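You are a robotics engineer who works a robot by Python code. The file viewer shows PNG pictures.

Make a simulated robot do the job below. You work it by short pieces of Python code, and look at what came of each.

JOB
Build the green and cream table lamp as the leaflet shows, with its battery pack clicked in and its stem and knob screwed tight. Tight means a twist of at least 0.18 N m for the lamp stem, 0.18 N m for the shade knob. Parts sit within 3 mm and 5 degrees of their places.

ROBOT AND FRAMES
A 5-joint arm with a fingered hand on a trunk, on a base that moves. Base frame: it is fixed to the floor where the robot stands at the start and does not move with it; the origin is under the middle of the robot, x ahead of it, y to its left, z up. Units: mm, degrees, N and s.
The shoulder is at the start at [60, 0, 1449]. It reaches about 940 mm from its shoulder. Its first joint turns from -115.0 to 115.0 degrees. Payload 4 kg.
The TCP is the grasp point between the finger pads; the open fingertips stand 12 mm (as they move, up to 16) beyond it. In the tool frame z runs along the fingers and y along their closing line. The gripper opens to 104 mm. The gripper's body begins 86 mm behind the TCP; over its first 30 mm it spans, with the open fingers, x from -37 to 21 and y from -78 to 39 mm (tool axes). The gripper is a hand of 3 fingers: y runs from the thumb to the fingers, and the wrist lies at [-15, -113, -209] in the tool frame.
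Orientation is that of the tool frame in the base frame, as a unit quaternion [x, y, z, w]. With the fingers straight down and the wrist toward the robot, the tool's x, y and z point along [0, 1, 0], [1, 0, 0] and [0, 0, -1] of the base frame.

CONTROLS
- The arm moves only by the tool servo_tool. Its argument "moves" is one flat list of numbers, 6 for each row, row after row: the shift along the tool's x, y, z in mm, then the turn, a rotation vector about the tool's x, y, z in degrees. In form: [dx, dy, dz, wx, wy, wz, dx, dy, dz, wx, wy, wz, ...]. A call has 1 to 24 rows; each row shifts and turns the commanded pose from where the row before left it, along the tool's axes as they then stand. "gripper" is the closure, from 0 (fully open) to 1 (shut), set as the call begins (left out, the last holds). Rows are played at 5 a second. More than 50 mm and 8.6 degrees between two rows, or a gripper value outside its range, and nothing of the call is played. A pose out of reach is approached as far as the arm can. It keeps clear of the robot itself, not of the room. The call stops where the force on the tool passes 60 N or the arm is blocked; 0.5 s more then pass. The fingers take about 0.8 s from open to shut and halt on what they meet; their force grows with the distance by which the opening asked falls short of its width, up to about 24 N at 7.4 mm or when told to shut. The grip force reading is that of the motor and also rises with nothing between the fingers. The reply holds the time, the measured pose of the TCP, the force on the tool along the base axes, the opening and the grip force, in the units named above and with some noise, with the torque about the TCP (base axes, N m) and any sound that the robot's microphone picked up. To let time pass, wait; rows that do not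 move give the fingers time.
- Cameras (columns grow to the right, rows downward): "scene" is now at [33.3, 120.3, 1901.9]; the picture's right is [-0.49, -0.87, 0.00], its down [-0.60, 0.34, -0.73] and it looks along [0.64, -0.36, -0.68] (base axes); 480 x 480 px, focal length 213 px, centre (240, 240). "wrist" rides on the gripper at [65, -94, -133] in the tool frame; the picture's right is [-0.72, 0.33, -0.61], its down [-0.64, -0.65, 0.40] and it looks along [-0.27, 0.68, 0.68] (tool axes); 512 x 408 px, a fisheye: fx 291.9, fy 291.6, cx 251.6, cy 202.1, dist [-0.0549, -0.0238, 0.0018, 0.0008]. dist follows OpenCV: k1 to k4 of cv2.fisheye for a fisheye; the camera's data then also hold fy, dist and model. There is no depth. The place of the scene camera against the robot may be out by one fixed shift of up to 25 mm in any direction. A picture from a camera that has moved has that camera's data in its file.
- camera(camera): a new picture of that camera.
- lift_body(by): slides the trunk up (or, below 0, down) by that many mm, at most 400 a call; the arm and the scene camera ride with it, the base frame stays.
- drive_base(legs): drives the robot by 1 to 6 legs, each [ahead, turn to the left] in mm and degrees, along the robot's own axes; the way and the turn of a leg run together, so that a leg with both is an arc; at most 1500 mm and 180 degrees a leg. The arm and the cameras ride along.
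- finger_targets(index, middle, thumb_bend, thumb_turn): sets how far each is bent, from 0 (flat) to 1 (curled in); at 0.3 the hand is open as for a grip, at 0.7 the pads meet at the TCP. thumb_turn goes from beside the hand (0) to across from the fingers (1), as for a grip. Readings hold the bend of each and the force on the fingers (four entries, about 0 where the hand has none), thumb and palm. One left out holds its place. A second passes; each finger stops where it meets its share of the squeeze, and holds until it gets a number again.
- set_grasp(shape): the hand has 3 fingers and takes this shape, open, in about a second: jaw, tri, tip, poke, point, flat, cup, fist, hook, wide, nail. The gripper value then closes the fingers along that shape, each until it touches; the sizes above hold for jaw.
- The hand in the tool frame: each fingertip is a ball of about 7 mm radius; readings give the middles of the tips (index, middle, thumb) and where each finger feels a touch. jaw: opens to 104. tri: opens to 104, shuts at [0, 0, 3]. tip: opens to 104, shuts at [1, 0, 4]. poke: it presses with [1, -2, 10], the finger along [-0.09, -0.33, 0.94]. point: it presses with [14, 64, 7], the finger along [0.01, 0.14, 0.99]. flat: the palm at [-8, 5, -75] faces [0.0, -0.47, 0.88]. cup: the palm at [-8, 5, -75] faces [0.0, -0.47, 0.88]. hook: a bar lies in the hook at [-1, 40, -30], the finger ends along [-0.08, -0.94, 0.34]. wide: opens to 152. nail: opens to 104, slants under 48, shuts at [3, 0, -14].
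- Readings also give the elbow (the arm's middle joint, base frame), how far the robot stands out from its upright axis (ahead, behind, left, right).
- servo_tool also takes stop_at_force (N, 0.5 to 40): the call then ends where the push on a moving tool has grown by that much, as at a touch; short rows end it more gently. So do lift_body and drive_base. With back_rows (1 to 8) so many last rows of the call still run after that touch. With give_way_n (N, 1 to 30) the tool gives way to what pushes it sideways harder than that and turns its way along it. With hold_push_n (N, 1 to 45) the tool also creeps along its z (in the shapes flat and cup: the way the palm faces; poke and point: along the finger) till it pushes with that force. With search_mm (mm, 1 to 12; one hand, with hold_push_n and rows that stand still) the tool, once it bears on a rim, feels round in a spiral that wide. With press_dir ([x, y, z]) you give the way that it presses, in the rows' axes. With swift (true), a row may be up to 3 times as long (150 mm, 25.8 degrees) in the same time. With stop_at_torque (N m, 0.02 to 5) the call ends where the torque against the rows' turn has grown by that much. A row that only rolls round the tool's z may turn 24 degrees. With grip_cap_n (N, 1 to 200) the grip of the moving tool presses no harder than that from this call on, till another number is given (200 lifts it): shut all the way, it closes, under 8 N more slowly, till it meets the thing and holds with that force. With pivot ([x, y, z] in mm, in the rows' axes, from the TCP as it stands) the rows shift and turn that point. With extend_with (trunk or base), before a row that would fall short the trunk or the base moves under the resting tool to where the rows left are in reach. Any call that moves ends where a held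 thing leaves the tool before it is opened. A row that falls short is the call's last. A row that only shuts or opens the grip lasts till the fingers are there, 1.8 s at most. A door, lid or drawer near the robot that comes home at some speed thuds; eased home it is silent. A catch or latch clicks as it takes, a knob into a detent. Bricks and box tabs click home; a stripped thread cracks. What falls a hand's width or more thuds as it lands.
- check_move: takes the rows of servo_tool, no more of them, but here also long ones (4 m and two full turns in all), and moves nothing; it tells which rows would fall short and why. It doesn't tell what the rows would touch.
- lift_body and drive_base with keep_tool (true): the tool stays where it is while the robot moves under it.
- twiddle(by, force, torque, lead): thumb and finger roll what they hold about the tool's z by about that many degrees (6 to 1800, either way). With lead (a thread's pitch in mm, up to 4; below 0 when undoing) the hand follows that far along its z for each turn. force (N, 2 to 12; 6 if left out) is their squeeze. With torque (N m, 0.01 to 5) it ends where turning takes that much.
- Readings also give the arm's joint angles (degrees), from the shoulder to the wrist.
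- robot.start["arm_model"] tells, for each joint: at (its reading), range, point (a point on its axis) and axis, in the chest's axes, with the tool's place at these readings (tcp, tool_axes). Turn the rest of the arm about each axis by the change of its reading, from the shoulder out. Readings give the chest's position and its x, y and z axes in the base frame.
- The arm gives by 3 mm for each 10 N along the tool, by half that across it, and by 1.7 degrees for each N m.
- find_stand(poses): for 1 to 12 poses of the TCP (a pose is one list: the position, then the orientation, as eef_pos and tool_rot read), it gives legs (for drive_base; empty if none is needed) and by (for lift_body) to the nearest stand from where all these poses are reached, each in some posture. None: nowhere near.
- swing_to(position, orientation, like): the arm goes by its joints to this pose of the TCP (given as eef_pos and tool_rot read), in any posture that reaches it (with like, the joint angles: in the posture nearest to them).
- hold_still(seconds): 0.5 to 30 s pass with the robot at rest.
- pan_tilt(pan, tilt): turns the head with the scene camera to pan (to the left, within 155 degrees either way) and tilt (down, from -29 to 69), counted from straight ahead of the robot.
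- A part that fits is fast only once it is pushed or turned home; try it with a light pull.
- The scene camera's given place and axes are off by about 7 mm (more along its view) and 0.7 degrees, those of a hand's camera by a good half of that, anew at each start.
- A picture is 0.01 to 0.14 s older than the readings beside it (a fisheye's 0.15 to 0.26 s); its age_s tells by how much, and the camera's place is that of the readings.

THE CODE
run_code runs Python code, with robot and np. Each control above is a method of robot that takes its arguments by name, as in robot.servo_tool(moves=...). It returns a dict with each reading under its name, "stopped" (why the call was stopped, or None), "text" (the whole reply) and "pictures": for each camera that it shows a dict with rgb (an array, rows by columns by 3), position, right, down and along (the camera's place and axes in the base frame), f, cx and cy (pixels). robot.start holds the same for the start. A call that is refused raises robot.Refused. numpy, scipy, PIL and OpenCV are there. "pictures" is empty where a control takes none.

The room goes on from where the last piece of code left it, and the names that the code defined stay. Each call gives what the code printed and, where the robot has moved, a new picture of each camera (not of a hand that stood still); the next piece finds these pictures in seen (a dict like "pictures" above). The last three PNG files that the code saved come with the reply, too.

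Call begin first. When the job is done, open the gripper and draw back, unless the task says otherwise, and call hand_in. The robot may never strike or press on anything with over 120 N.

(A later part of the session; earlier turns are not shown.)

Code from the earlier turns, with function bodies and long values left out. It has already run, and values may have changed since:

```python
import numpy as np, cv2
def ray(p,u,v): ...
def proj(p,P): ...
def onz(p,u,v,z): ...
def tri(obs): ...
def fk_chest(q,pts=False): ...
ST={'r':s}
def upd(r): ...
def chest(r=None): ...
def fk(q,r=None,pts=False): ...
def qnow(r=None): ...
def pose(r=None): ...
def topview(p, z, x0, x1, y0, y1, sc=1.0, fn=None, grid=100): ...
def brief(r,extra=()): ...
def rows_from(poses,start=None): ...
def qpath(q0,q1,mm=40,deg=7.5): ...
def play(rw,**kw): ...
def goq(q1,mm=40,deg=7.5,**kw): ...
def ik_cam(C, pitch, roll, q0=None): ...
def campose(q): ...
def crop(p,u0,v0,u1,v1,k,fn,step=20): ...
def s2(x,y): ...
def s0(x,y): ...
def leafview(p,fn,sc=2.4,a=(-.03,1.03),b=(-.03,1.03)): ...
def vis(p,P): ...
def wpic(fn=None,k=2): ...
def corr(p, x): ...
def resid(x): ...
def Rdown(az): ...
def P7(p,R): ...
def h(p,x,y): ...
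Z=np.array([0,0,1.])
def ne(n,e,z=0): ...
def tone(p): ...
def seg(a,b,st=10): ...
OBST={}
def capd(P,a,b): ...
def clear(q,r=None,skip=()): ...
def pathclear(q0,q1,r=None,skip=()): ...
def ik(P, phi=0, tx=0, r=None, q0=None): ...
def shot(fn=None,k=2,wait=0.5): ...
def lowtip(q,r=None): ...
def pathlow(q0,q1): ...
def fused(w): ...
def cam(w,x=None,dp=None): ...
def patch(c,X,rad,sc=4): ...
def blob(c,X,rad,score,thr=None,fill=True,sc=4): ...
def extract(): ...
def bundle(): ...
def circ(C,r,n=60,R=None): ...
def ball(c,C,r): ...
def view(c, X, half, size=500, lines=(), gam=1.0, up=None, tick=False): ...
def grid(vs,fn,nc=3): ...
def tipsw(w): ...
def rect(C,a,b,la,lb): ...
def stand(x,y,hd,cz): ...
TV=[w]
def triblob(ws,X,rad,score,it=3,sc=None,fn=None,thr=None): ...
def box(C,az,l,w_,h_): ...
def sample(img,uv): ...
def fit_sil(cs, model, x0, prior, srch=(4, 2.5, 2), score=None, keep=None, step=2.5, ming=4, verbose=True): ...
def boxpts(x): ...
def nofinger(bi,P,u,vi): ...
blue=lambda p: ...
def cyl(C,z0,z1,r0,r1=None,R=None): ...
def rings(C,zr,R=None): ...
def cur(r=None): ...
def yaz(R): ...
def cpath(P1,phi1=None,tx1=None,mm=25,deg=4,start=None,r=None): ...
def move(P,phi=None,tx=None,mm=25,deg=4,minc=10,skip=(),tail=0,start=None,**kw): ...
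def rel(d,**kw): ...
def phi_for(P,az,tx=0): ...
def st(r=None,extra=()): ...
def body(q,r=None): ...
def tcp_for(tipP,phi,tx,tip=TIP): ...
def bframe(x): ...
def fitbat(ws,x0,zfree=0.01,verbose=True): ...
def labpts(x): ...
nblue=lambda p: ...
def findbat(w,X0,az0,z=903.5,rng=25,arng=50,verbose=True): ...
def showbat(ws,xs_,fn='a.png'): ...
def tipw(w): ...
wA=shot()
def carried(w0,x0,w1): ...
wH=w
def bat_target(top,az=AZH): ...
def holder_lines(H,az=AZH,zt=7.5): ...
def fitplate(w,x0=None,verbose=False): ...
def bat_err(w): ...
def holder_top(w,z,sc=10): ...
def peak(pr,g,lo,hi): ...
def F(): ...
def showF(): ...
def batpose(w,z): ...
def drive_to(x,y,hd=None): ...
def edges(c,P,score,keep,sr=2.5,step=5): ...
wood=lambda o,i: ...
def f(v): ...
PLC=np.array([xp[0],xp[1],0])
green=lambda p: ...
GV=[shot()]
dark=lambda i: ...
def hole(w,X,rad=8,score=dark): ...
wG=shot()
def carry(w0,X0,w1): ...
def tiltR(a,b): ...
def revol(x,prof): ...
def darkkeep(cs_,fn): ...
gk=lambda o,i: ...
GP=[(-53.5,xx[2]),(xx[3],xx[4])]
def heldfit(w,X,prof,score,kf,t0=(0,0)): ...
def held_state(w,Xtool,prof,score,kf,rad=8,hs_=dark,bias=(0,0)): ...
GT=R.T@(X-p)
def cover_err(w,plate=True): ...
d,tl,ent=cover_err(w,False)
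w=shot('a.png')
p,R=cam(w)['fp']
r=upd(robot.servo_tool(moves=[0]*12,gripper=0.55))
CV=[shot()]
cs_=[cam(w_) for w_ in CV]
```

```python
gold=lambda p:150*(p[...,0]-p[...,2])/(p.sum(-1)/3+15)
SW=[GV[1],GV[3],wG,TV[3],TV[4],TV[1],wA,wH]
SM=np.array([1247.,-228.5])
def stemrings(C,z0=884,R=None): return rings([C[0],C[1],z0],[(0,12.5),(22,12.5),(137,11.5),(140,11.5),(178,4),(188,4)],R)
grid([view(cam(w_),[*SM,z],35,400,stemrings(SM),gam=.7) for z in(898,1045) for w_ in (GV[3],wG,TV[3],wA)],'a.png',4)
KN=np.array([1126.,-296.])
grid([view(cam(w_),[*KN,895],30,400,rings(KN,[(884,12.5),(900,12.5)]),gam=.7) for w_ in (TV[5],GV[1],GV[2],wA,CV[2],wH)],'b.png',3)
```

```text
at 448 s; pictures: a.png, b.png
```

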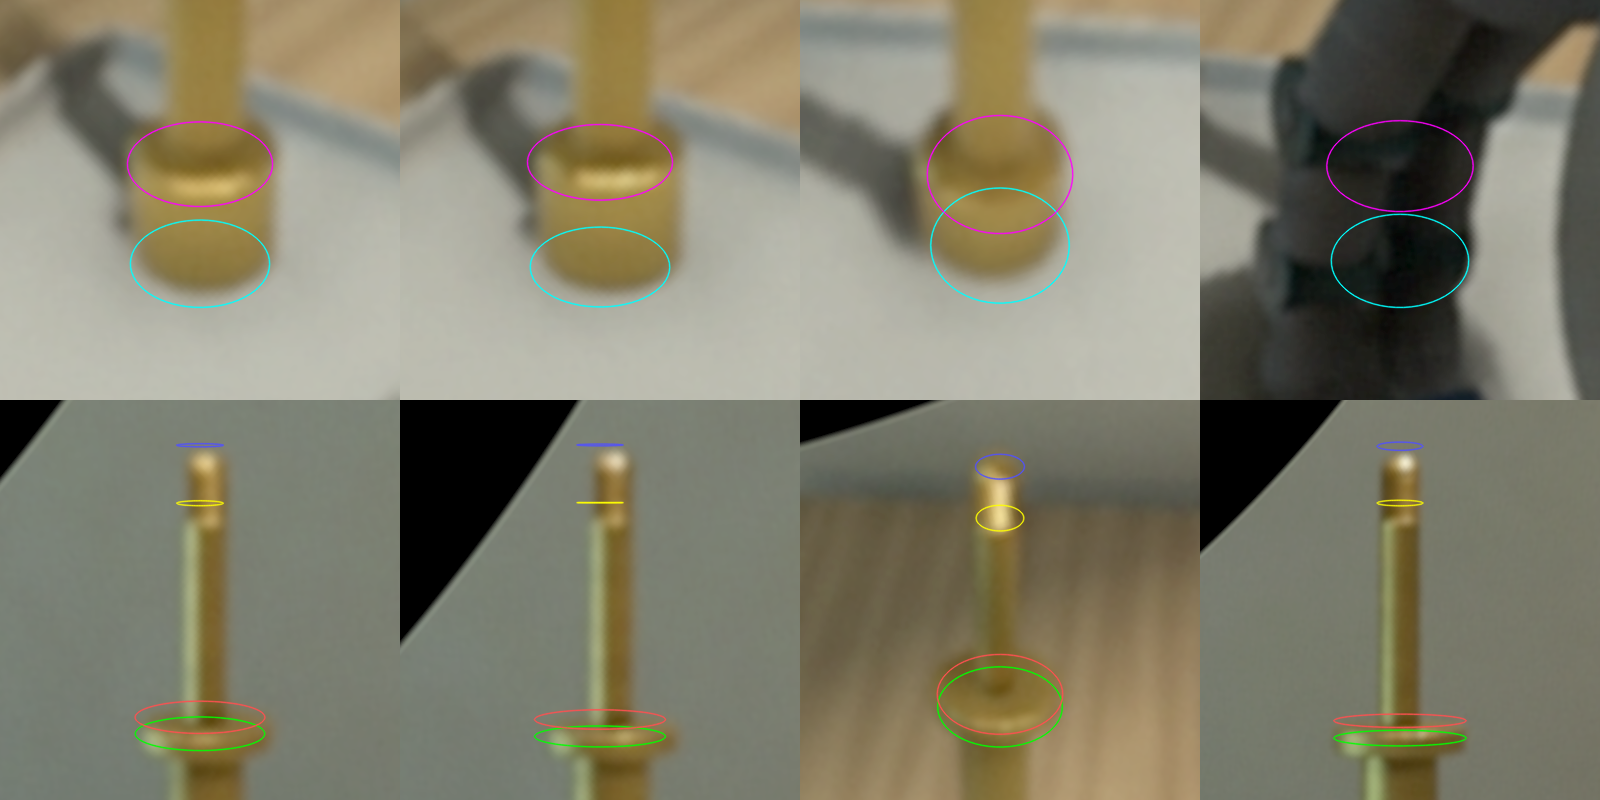

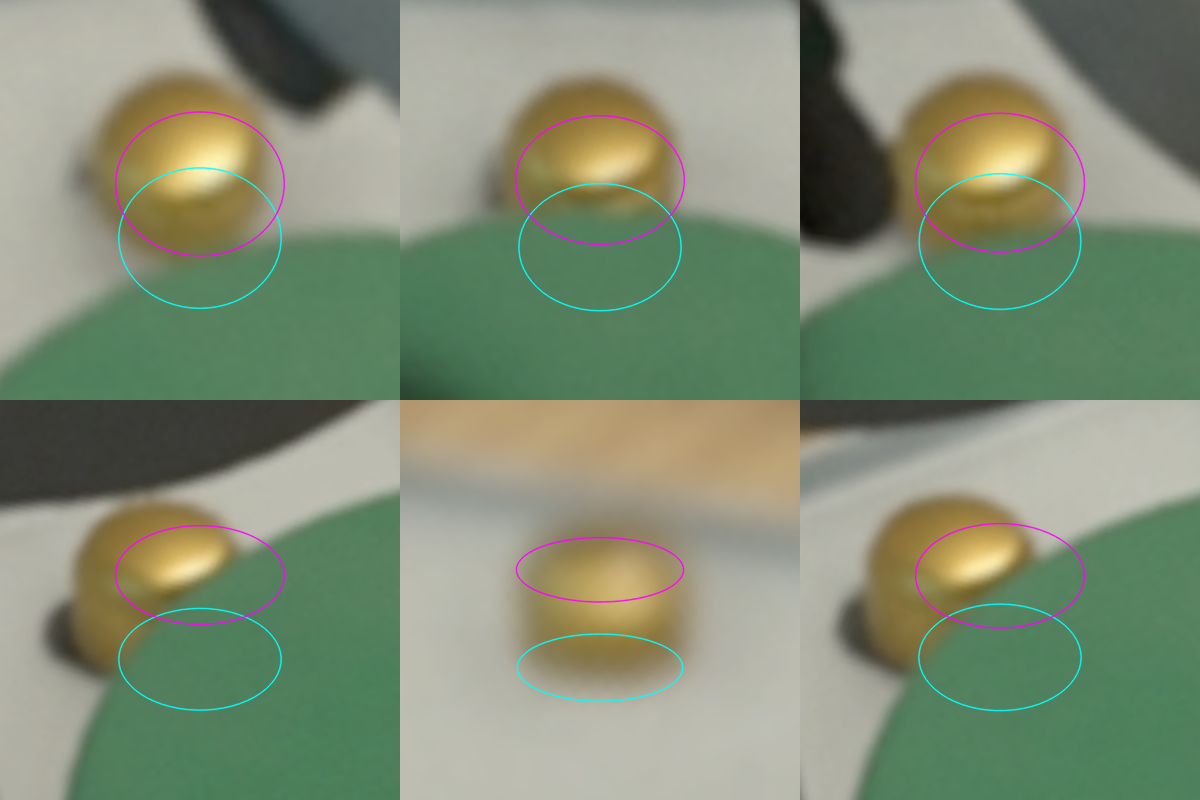

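```python
move([690,-30,1200],0,0,mm=30)
r=brief(robot.drive_base(legs=drive_to(432,-21)),['robot x, y, heading'])
robot.servo_tool(moves=[0]*6,gripper=0.0,grip_cap_n=200); ST['open']=52
TW=[]
for P,f,t in(([1150,-190,1150],0,0),([1200,-190,1130],25,0),([1220,-240,1130],-20,0),([1248,-229,1110],0,0)):
    move(P,f,t,minc=15); TW.append(shot())
grid([w_['rgb'] for w_ in TW],'a.png',2)
```

```text
time=452.0; eef_pos=[957.6, -46.0, 1200.6]; wrist_force=[0.6, -0.4, -0.5]; torque=[0.04, 0.04, -0.02]; width=84.2; grip_force=0.2; joint angles=[0.6, 14.0, 0.0, 131.5, 0.0, -2.4, 0.0]; robot x, y, heading=[431.7, -21.5, -3.8] | stopped: None
at 474 s; pictures: scene, wrist, a.png
```

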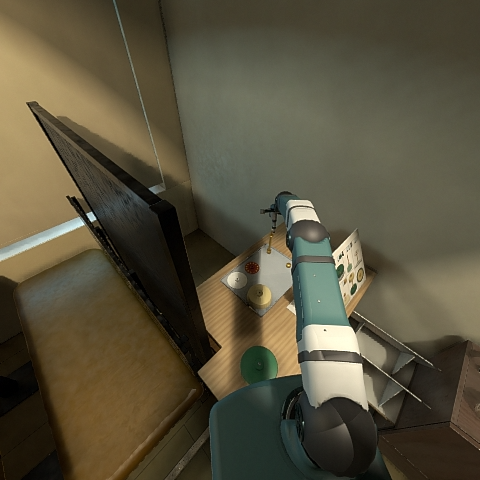

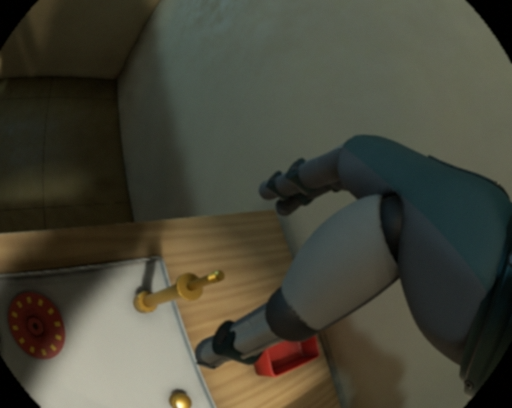

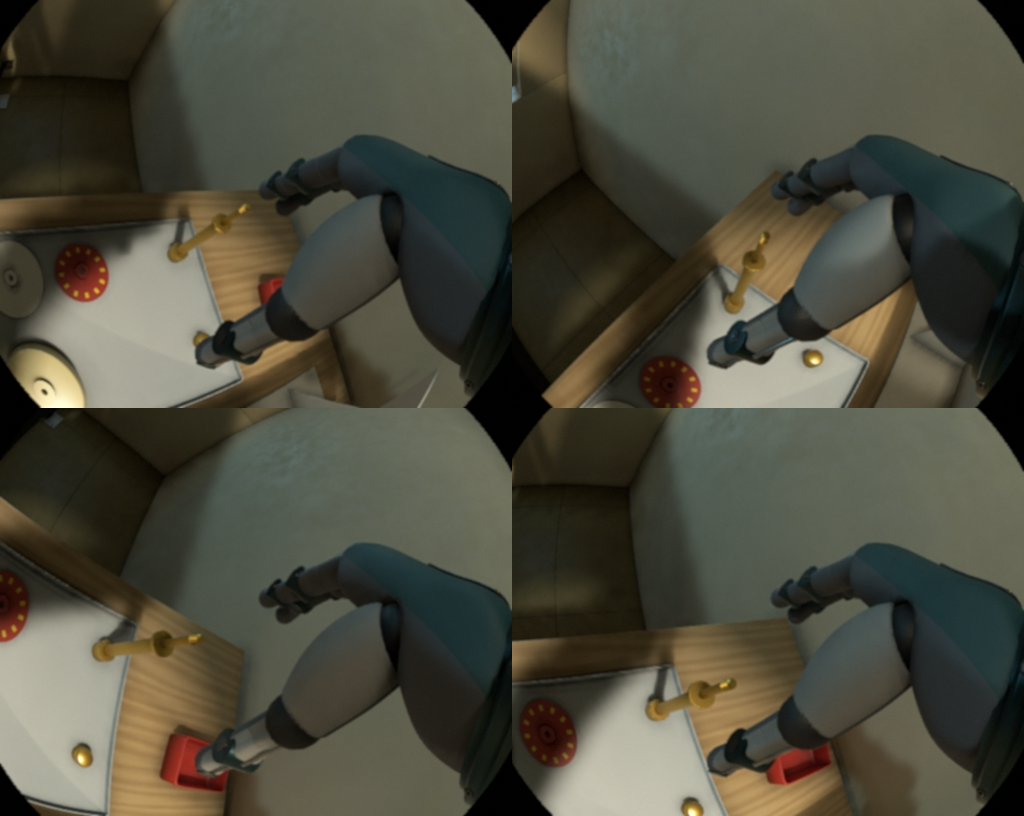

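```python
SP=dict(rf=12.5,hf=22,rs=6.5,c0=133,c1=137,rc=12,rp=3.5,L=185.5)
def stem_bodies(x,S=None):
    S=S or SP; R=tiltR(x[3],x[4]); C=np.array(x[:3])
    return [cyl(C,0,S['hf'],S['rf'],R=R),cyl(C,S['hf'],S['c0'],S['rs'],R=R),cyl(C,S['c0'],S['c1'],S['rc'],R=R),cyl(C,S['c1'],S['L'],S['rp'],R=R)]
def outside_keep(cs_,B,extra=None):
    hulls=[[cv2.convexHull(proj(c,P).astype(np.float32)) for P in B] for c in cs_]
    def k(bi,P,u,vi):
        ok=np.ones(len(u),bool)
        for j,hh in enumerate(hulls[vi]):
            if j!=bi: ok&=np.array([cv2.pointPolygonTest(hh,(float(a),float(b)),True)<-2 for a,b in u])
        if extra: ok&=extra(bi,P,u,vi)
        return ok
    return k
yel=lambda p:(p[...,0]+p[...,1]-2.2*p[...,2])*100/(p.sum(-1)/3+25)
cs_=[cam(w_) for w_ in TW+[GV[1],GV[3],wG,TV[1],TV[3],TV[4],TV[5]]]
keys=list(SP); x0=np.r_[1248,-229.5,885,0,0,[SP[k] for k in keys]]
md=lambda x:stem_bodies(x[:5],dict(zip(keys,x[5:])))
x=x0
for _ in range(2): x=fit_sil(cs_,md,x,[3,3,3,0,0]+[2]*8,srch=(3,2),score=yel,keep=outside_keep(cs_,md(x)),step=2)
SP=dict(zip(keys,x[5:])); XS=x[:5].copy(); print(SP)
def stem_lines(x): 
    R=tiltR(x[3],x[4]); return [circ(np.array(x[:3])+R[:,2]*z,r,R=R) for z,r in((0,SP['rf']),(SP['hf'],SP['rf']),(SP['c0'],SP['rc']),(SP['c1'],SP['rc']),(SP['L'],SP['rp']),(SP['c0']-15,SP['rs']))]
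grid([view(cam(w_),[*XS[:2],z],35,400,stem_lines(XS),gam=.7) for z in(898,1045) for w_ in (GV[3],TW[1],TW[2],TW[3])],'a.png',4)
xk=fit_sil([cam(w_) for w_ in TW[1:]+[CV[2],CV[0],TV[5]]],lambda x:revol([x[0],x[1],885,0,0],[(0,x[2]),(x[3],x[2]),(x[4],x[2]*.6)]),[1130,-298,13,15,20],[4,4,3,3,3],score=yel)
grid([view(cam(w_),[*xk[:2],895],30,400,rings([*xk[:2],885],[(0,xk[2]),(xk[3],xk[2]),(xk[4],xk[2]*.6)]),gam=.7) for w_ in TW[1:]+[CV[2]]],'b.png',4)
```

```text
fit [1250.47 -231.85  884.38    0.      0.     11.66   21.1     5.86  134.09  137.59   11.16    3.06  185.41] sd [0.08 0.05 0.18 0.   0.   0.07 0.44 0.03 0.24 0.2  0.06 0.04 0.19] n 1340 med 0.4
fit [1250.57 -231.91  884.28    0.      0.     11.69   21.27    5.86  134.    137.61   11.15    3.04  185.41] sd [0.08 0.05 0.17 0.   0.   0.07 0.36 0.03 0.23 0.2  0.06 0.04 0.18] n 1395 med 0.42
{'rf': np.float64(11.685909107778564), 'hf': np.float64(21.269990826848915), 'rs': np.float64(5.861300853968258), 'c0': np.float64(134.0027140551481), 'c1': np.float64(137.6106514310696), 'rc': np.float64(11.145254545405002), 'rp': np.float64(3.0378629177174417), 'L': np.float64(185.40771680204526)}
fit [1131.89 -303.64   12.59    8.91   14.21] sd [0.12 0.2  0.14 0.69 0.61] n 105 med 0.25
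at 474 s; pictures: a.png, b.png
```

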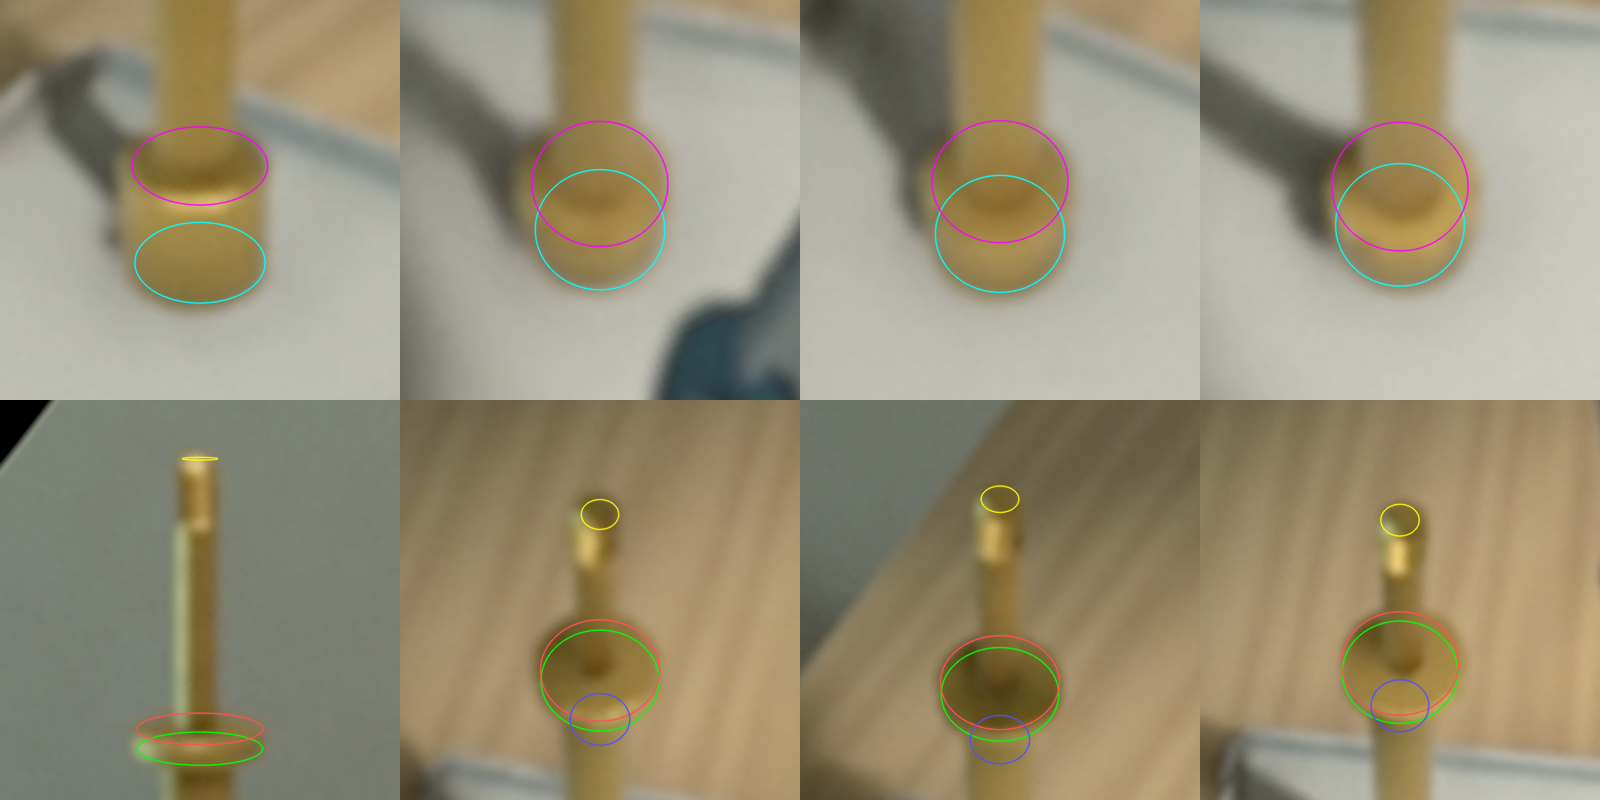

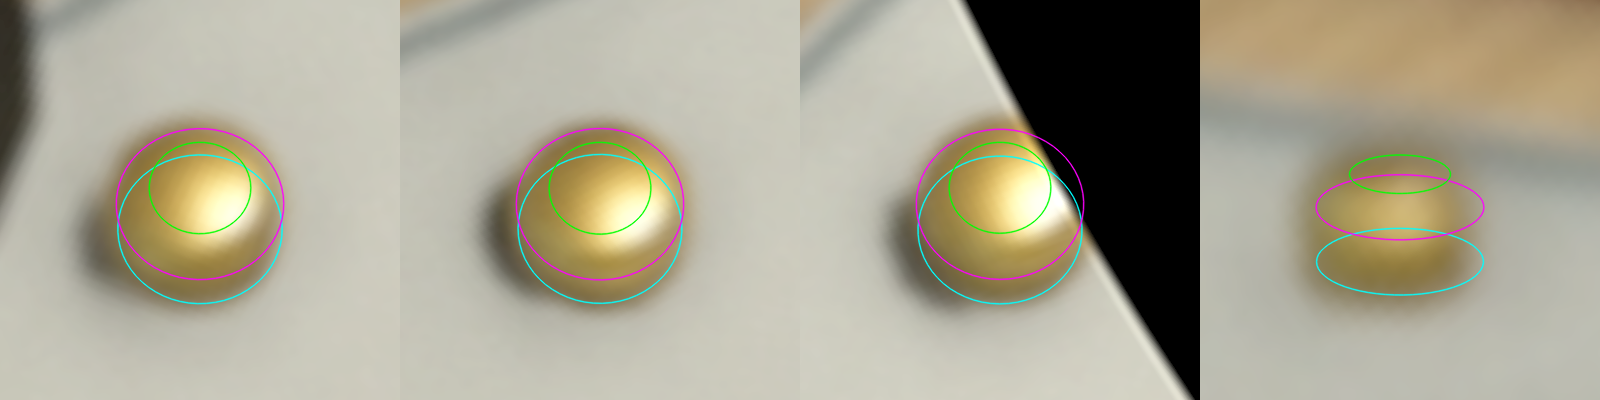

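```python
OBST.pop('stem',None)
def fitstem(w,x0,prior=(3,3,0,0,0),srch=(4,2.5,2),extra=None,verbose=True,score=None):
    ws=w if isinstance(w,list) else [w]; cs_=[cam(w_) for w_ in ws]; x=np.array(x0,float)
    def ex(bi,P,u,vi):
        img=cs_[vi]['rgb'].astype(float); cen=proj(cs_[vi],x[:3]+tiltR(x[3],x[4])[:,2]*((P-x[:3])@tiltR(x[3],x[4])[:,2])[:,None]); 
        ok=yel(sample(img,cen+(u-cen)*.4))>45
        return ok if extra is None else ok&extra(bi,P,u,vi)
    for _ in range(2): x=fit_sil(cs_,stem_bodies,x,prior,srch=srch,score=score or yel,keep=outside_keep(cs_,stem_bodies(x),ex),step=2,verbose=verbose and _==1)
    return x
robot.servo_tool(moves=[0]*6,gripper=0.45); ST['open']=36
r=upd(robot.lift_body(by=0.01)) if False else None
w=shot(); x=fitstem(w,XS); p,R=cam(w)['fp']; d=x[:3]-(p+R@np.array([0,1.0,0])); print(d)
rel([d[0],d[1],-20],mm=8); w=shot(); x=fitstem(w,XS); p,R=cam(w)['fp']; d=x[:3]-(p+R@np.array([0,1.0,0])); print(d,qnow())
rel([d[0],d[1],1045-p[2]],mm=8); w=shot(); x=fitstem(w,XS); p,R=cam(w)['fp']; d=x[:3]-(p+R@np.array([0,1.0,0])); print(d,qnow()); st()
grid([view(cam(w),[*XS[:2],990],110,900,stem_lines(x)+[(ball(cam(w),t,7),3) for t in tipsw(w)],gam=.7)],'a.png',1)
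```

```text
fit [1250.3  -232.64  884.28    0.      0.  ] sd [0.09 0.12 0.   0.   0.  ] n 94 med 0.25
[   1.353   -2.96  -226.002]
fit [1250.88 -232.69  884.28    0.      0.  ] sd [0.08 0.09 0.   0.   0.  ] n 105 med 0.25
[  -0.3     -1.08  -207.386] [12.6 73.7 42.2 27.2 -0.4]
fit [1250.17 -232.69  884.28    0.      0.  ] sd [0.07 0.08 0.   0.   0.  ] n 149 med 0.31
[  -0.159    0.995 -159.014] [12.7 79.9 37.8 25.3 -0.5]
t=482.1 P=[1249.8 -233.8 1043.4] phi=-0.3 tx=0.1 yaz=-16.0 F=[0.14, -0.13, -0.05] T=[-0.02, 0.04, 0.01] w=57.8 g=0.0 ff=[0.1, 0.0, 0.0, 0.0, 0.0, 0.1] tips=[[9.1, 36.2, 3.9], [-8.9, 36.5, 3.7], [0.4, -37.1, 2.6]] stop=None
at 482 s; pictures: scene, wrist, a.png
```

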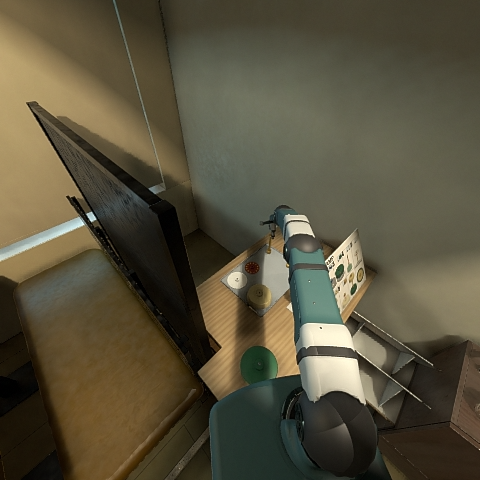

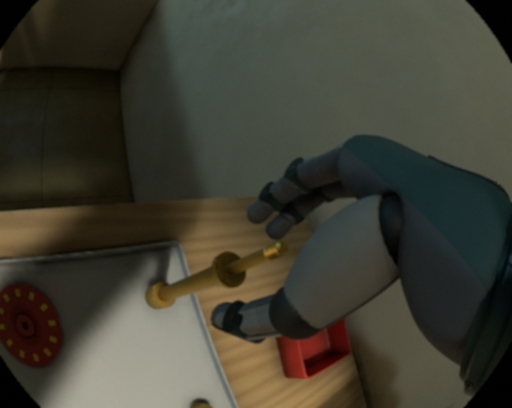

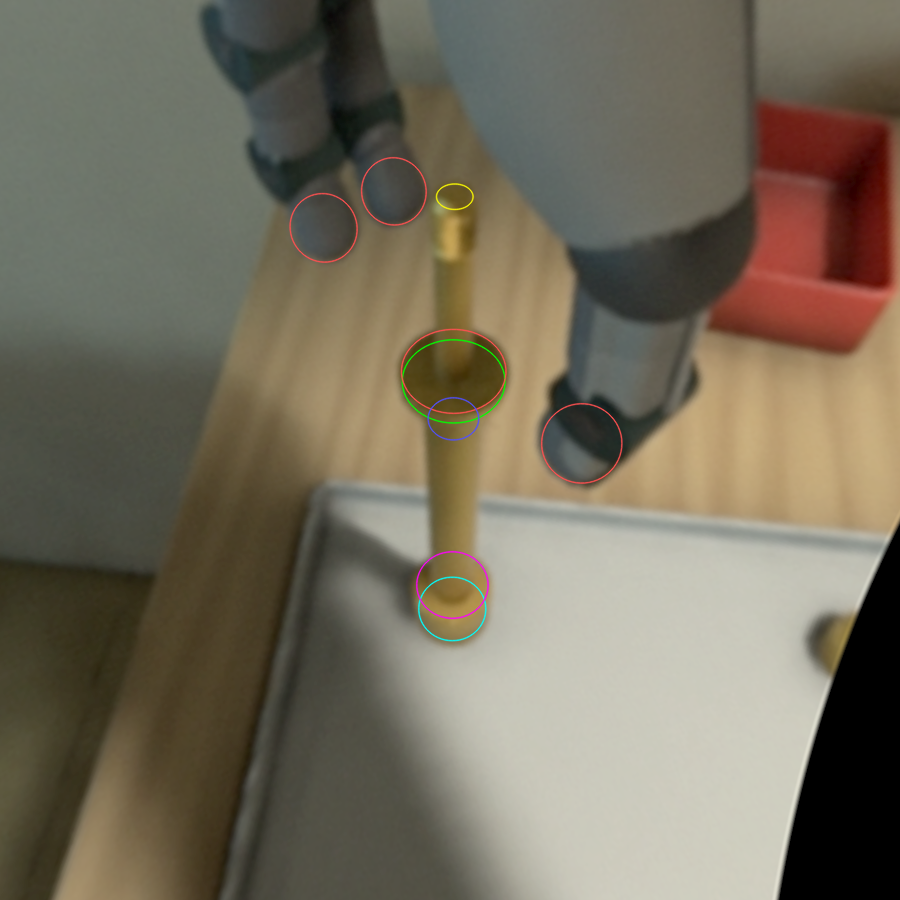

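```python
rel([d[0],d[1]+0.4,1023.0-p[2]],mm=4,stop_at_force=2); w=shot(); x=fitstem(w,XS); p,R=cam(w)['fp']; print(p,R.T@(x[:3]+135.5*Z-p))
robot.servo_tool(moves=[0]*6,gripper=0.66); w=shot(); x=fitstem(w,XS); p,R=cam(w)['fp']; print(p,R.T@(x[:3]+135.5*Z-p)); st()
grid([view(cam(w),[*XS[:2],1030],50,900,stem_lines(x)+[(ball(cam(w),t,7),3) for t in tipsw(w)],gam=.7)],'a.png',1)
```

```text
fit [1250.59 -232.59  884.28    0.      0.  ] sd [0.1  0.12 0.   0.   0.  ] n 153 med 0.35
[1249.048 -231.949 1022.089] [-0.184  1.666  2.306]
fit [1250.21 -232.14  884.28    0.      0.  ] sd [0.09 0.13 0.   0.   0.  ] n 145 med 0.4
[1249.152 -231.949 1022.141] [0.119 1.075 2.358]
t=486.0 P=[1249.2 -231.9 1022.2] phi=-0.2 tx=0.1 yaz=-16.0 F=[-0.28, 0.26, -0.4] T=[-0.03, -0.02, -0.02] w=35.4 g=0.1 ff=[0.0, 0.0, 0.1, 0.1, 0.0, 0.1] tips=[[9.1, 24.8, 3.9], [-8.8, 24.9, 3.6], [0.4, -25.8, 3.0]] stop=None
at 486 s; pictures: scene, wrist, a.png
```

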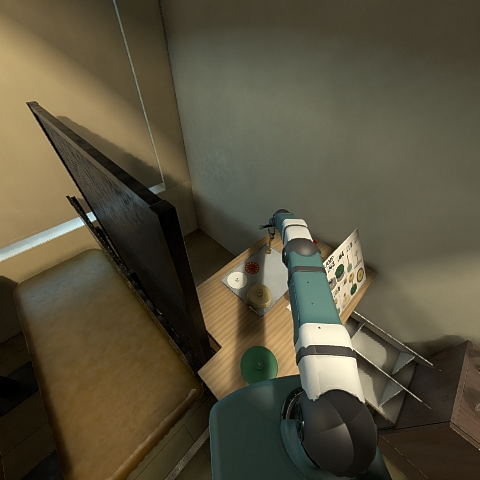

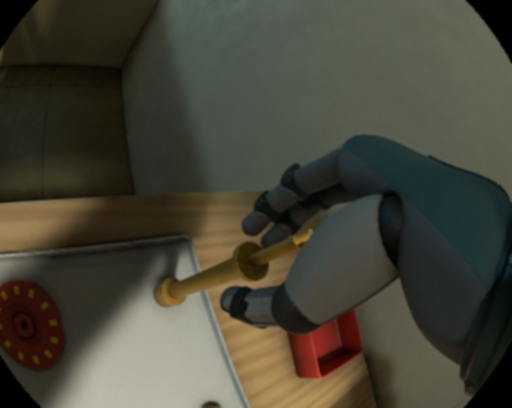

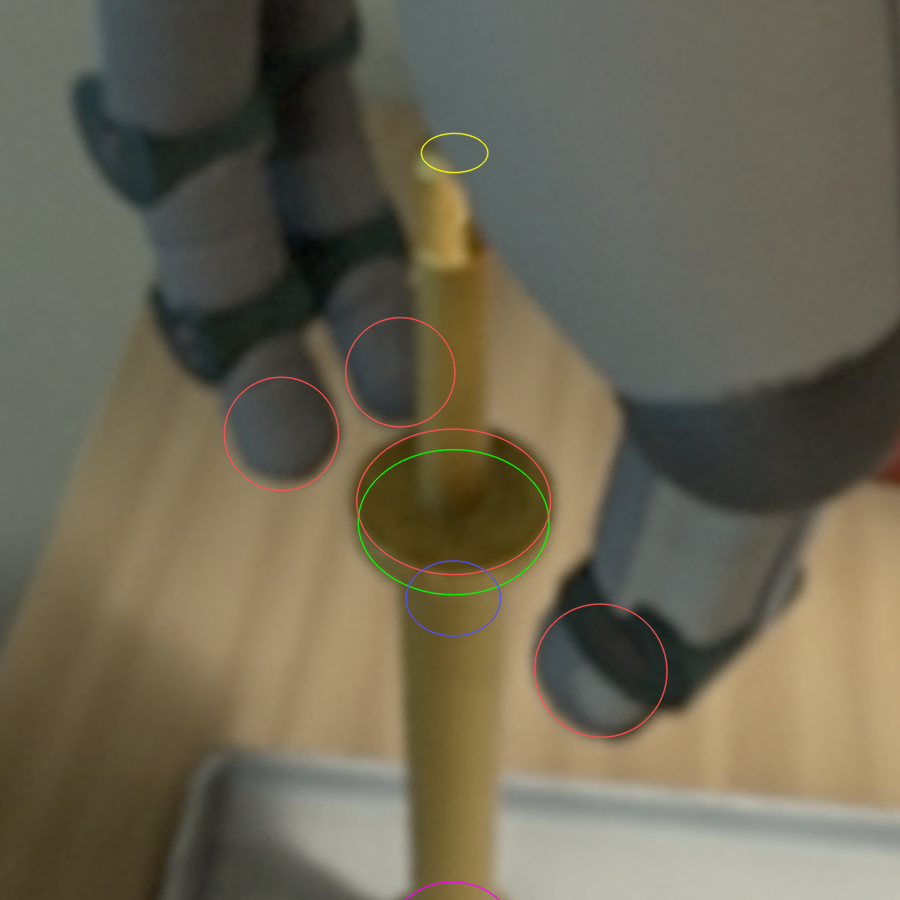

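```python
robot.servo_tool(moves=[0]*6,gripper=0.75)
robot.servo_tool(moves=[0]*12,gripper=0.84,grip_cap_n=3); w=shot(); st()
robot.servo_tool(moves=[0]*12,gripper=0.90,grip_cap_n=8); w=shot(); st()
x=fitstem(w,XS,(3,3,0,2,2)); wS=w; xS=x
grid([view(cam(w),[*XS[:2],1030],50,700,stem_lines(x)+[(ball(cam(w),t,7),3) for t in tipsw(w)],gam=.7),view(cam(w),[*XS[:2],895],50,700,stem_lines(x),gam=.7)],'a.png',2)
```

```text
t=488.9 P=[1249.2 -232.  1022. ] phi=-0.2 tx=0.1 yaz=-16.0 F=[-0.16, -0.1, -0.24] T=[0.01, 0.03, -0.02] w=21.3 g=3.1 ff=[1.0, 0.6, 0.0, 0.1, 1.9, 0.0] tips=[[9.0, 16.5, 4.5], [-9.3, 16.2, 3.5], [-0.7, -16.6, 3.2]] stop=None
    touch : [[6.5, 11.4, 2.9], [-6.1, 10.9, 2.5], [-0.7, -10.5, 2.8]]
t=490.1 P=[1249.2 -231.9 1022.1] phi=-0.2 tx=0.1 yaz=-16.0 F=[-0.01, -0.41, 0.27] T=[-0.03, -0.02, -0.02] w=18.7 g=7.8 ff=[3.5, 2.8, 0.0, 0.0, 6.1, 0.0] tips=[[9.0, 16.5, 4.5], [-9.3, 16.2, 3.5], [-0.2, -16.3, 3.1]] stop=None
    touch : [[7.1, 12.1, 3.6], [-6.1, 10.8, 4.0], [0.4, -9.5, 3.1]]
fit [1249.54 -232.14  884.28   -0.04    1.15] sd [0.12 0.14 0.   0.08 0.07] n 146 med 0.24
at 490 s; pictures: scene, wrist, a.png
```

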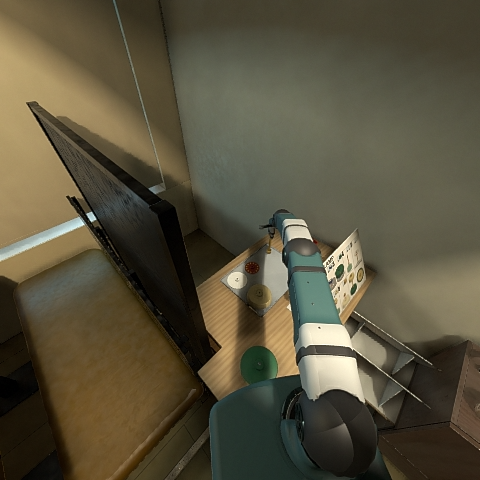

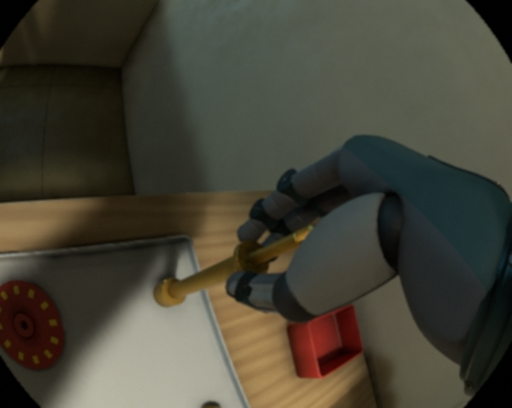

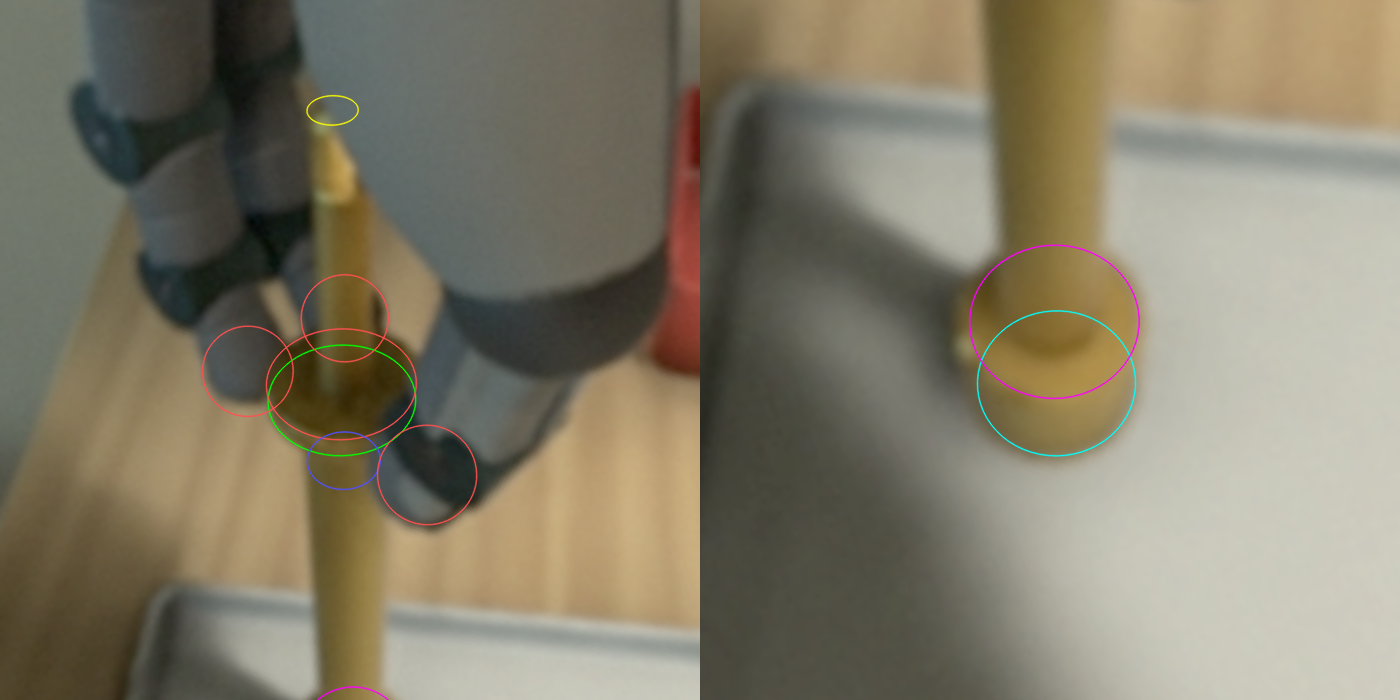

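```python
rel([0,0,14],mm=2.5); w=shot(wait=1); st()
def carry_stem(w0,x0,w1):
    p0,R0_=cam(w0)['fp']; p1,R1=cam(w1)['fp']; Rr=R1@R0_.T; ax=Rr@tiltR(x0[3],x0[4])[:,2]
    return np.r_[p1+Rr@(x0[:3]-p0),-np.degrees(np.arcsin(ax[1])),np.degrees(np.arcsin(ax[0]))]
xe=carry_stem(wS,xS,w); print(xe); x=fitstem(w,xe,(3,3,0,2,2))
grid([view(cam(w),x[:3]+146*Z,50,700,stem_lines(x),gam=.7),view(cam(w),x[:3]+10*Z,50,700,stem_lines(x),gam=.7)],'a.png',2)
```

```text
t=492.5 P=[1250.9 -232.3 1036.5] phi=-0.2 tx=0.1 yaz=-16.0 F=[0.08, -0.16, -1.78] T=[0.02, 0.02, -0.01] w=18.5 g=8.2 ff=[3.5, 2.8, 0.0, 0.0, 5.9, 0.0] tips=[[9.0, 16.5, 4.5], [-9.3, 16.2, 3.5], [-0.2, -16.3, 3.1]] stop=None
    touch : [[7.5, 11.3, 4.1], [-6.5, 10.4, 3.6], [0.1, -9.8, 3.1]]
[1251.463 -231.608  897.89    -0.004    1.17 ]
fit [1251.09 -231.34  897.89   -0.03    1.25] sd [0.11 0.14 0.   0.08 0.07] n 148 med 0.25
at 493 s; pictures: scene, wrist, a.png
```

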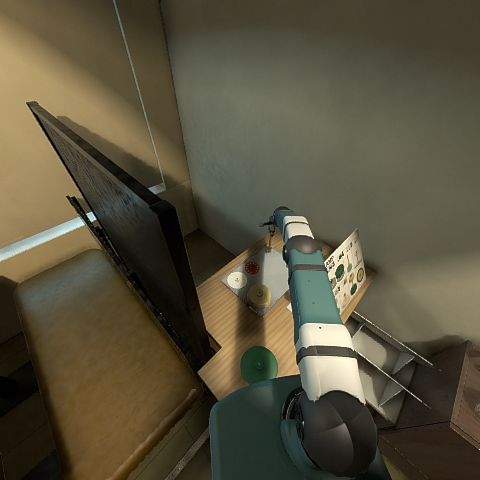

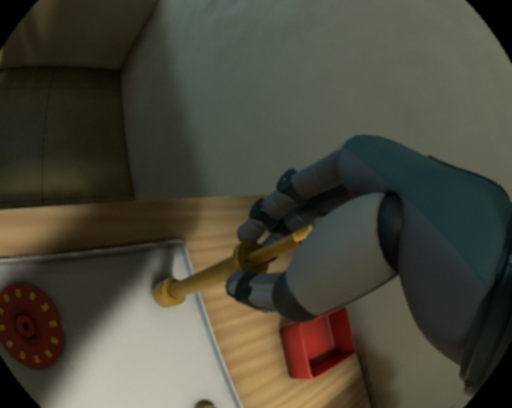

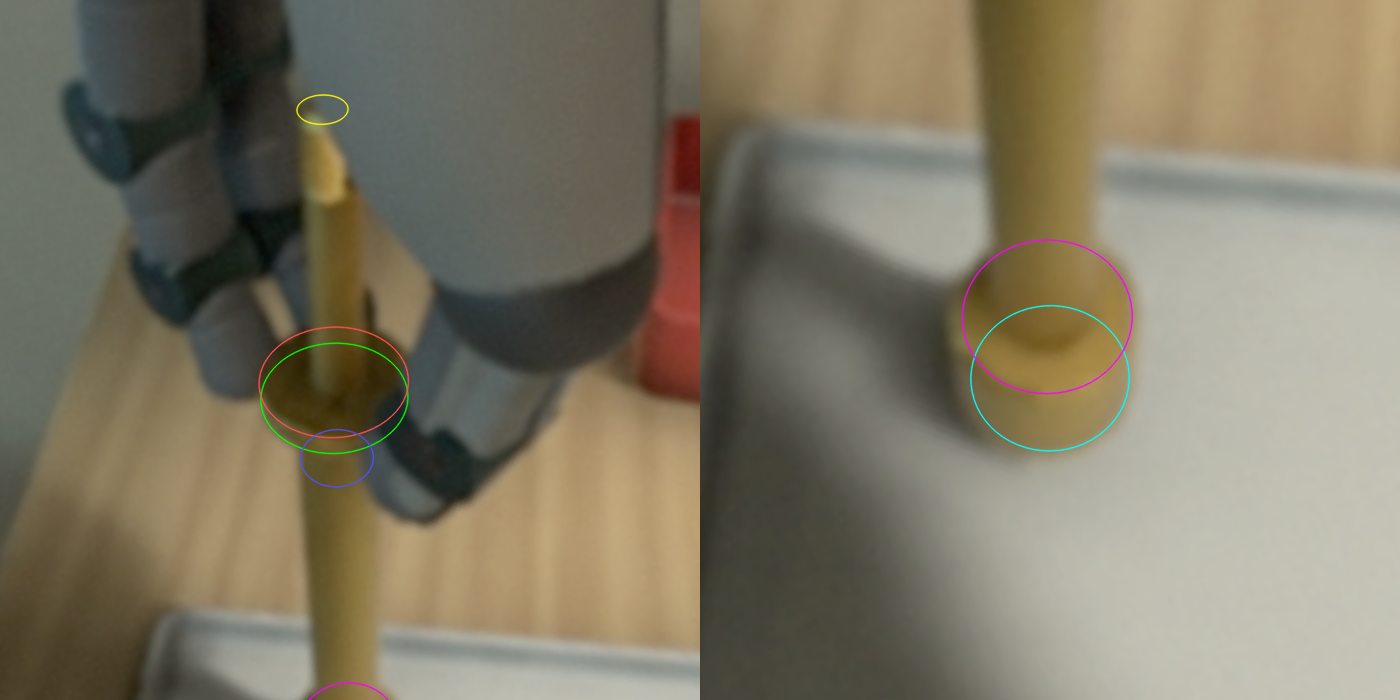

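```python
wS=w; xS=x
rel([0,0,40],mm=6); move([1200,-190,1125],0,0,mm=10); move([965,-50,1135],0,0,mm=12); w=shot(); xe=carry_stem(wS,xS,w); print(xe); x=fitstem(w,xe,(3,3,0,2,2))
for _ in range(3): r=brief(robot.drive_base(legs=[[-90,0]]),['robot x, y, heading'])
w=shot('a.png'); st(); xe=carry_stem(wS,xS,w); print(xe); x=fitstem(w,xe,(3,3,0,2,2))
grid([view(cam(w),x[:3]+146*Z,50,700,stem_lines(x),gam=.7),view(cam(w),x[:3]+10*Z,50,700,stem_lines(x),gam=.7)],'a.png',2)
```

```text
[966.219 -51.269 996.33   -0.319   0.881]
fit [965.39 -50.79 996.33  -0.29   0.68] sd [0.1  0.1  0.   0.07 0.07] n 134 med 0.16
time=503.6; eef_pos=[872.6, -44.9, 1134.4]; wrist_force=[0.1, 0.6, -0.9]; torque=[0.0, 0.03, 0.02]; width=18.2; grip_force=8.5; joint angles=[1.2, 25.7, 0.0, 130.5, 0.0, -13.4, -0.4]; robot x, y, heading=[340.0, -15.8, -3.9] | stopped: None
    touch [[7.6, 11.6, 4.0], [-6.0, 10.7, 3.9], [1.1, -10.1, 3.7]]
time=504.8; eef_pos=[783.4, -39.7, 1134.1]; wrist_force=[-0.3, 0.6, -2.1]; torque=[0.05, 0.01, 0.01]; width=17.5; grip_force=8.4; joint angles=[1.2, 25.7, 0.0, 130.5, 0.0, -13.4, -0.4]; robot x, y, heading=[250.8, -11.0, -3.8] | stopped: None
    touch [[6.3, 11.8, 4.1], [-5.8, 11.1, 3.2], [1.1, -10.6, 2.6]]
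time=506.0; eef_pos=[692.9, -34.9, 1132.8]; wrist_force=[-0.5, -0.4, -1.9]; torque=[0.01, 0.01, -0.01]; width=17.5; grip_force=7.9; joint angles=[1.2, 25.7, 0.0, 130.5, 0.0, -13.4, -0.4]; robot x, y, heading=[159.2, -5.9, -3.8] | stopped: None
    touch [[6.8, 12.3, 4.1], [-5.9, 11.0, 2.5], [1.3, -10.8, 2.8]]
t=506.5 P=[ 691.6  -34.  1134.6] phi=-0.3 tx=-0.2 yaz=-4.6 F=[0.28, 0.49, -1.65] T=[-0.02, 0.01, -0.02] w=17.5 g=7.8 ff=[3.1, 3.2, 0.1, 0.0, 6.1, 0.0] tips=[[9.0, 16.5, 4.5], [-9.9, 14.9, 3.2], [1.2, -16.3, 3.5]] stop=None
    touch : [[7.1, 12.1, 4.2], [-5.7, 10.9, 3.2], [1.4, -10.4, 3.1]]
[692.601 -34.027 996.439  -0.39    0.927]
fit [693.85 -35.21 996.44  -1.1    0.03] sd [0.12 0.1  0.   0.06 0.08] n 141 med 0.32
at 506 s; pictures: scene, wrist, a.png
```

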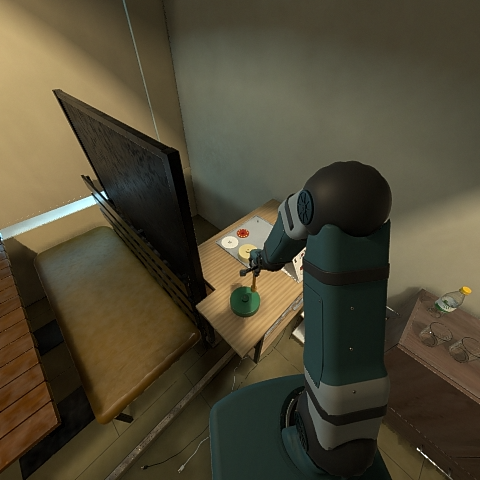

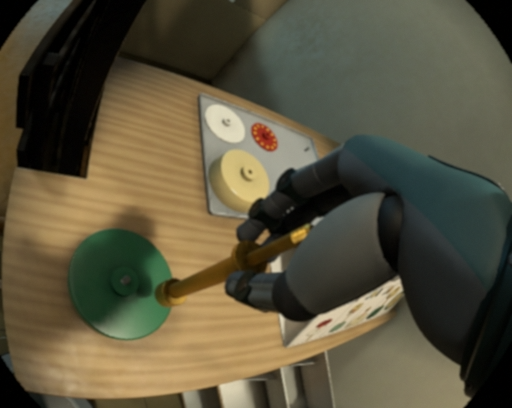

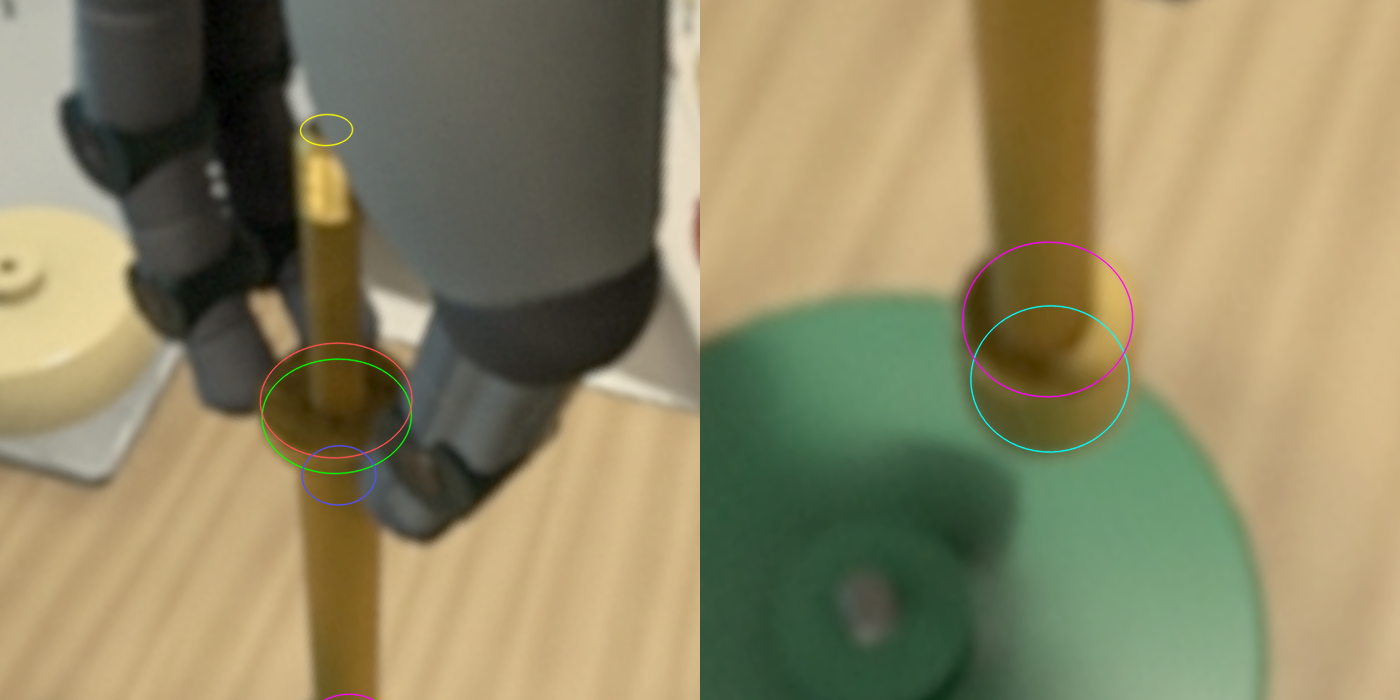

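```python
def fitcover(w,verbose=False):
    c=cam(w); x=fit_sil([c],lambda x:revol([x[0],x[1],937.5,0,0],[(-30,60),(GP[1][0],x[2])]),[700.5,0.3,GP[1][1]+.4],[3,3,.3],score=green,keep=lambda bi,P,u,vi:darkkeep([c],gk)(bi,P,u,vi)&(P[:,2]>915)&(((P[:,:2]-PLC[:2])@(c['position'][:2]-PLC[:2]))<0.45*69*np.linalg.norm(c['position'][:2]-PLC[:2])),verbose=verbose)
    return np.array([x[0],x[1],0])
def held_stem(w,COL=np.array([0.6,0.7,3.3]),t0=(0,0),verbose=True):
    c=cam(w); p,R=c['fp']; Cc=p+R@COL; hc=(SP['c0']+SP['c1'])/2
    to=lambda t:np.r_[Cc-tiltR(*t)[:,2]*hc,t]
    t=np.array(t0,float)
    for _ in range(2):
        B=stem_bodies(to(t)); ok=outside_keep([c],B)
        def keep(bi,P,u,vi): return ok(bi,P,u,vi)&(bi<2)&(P[:,2]<Cc[2]-85)
        t=fit_sil([c],lambda t:stem_bodies(to(t)),t,[3,3],srch=(5,3,2),score=yel,keep=keep,step=1.5,verbose=verbose and _==1)
    return to(t)
move([700.5,0,1135],0,0,mm=8); w=shot(); x=held_stem(w); print(x); cc=fitcover(w,True)
c=cam(w); Y,im,ar=blob(c,[700.5,0.3,942],10,lambda i:-green(i),sc=12); print('stud blob',Y,ar)
grid([view(c,[700.5,0.3,965],40,800,stem_lines(x)[:2]+rings(cc[:2],[(937.5,16),(937.5,4),(946.3,4)]),gam=.7),view(c,[700.5,0.3,925],85,800,rings(cc[:2],[(919.8,69.3)]),gam=.7)],'a.png',2)
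```

```text
fit [-0.61 -0.75] sd [0.04 0.04] n 48 med 0.15
[703.472  -0.319 994.609  -0.609  -0.746]
fit [700.12   0.87  68.7 ] sd [0.11 0.09 0.06] n 73 med 0.06
stud blob [701.546   0.754 942.   ] 78.72916666666667
at 508 s; pictures: scene, wrist, a.png
```

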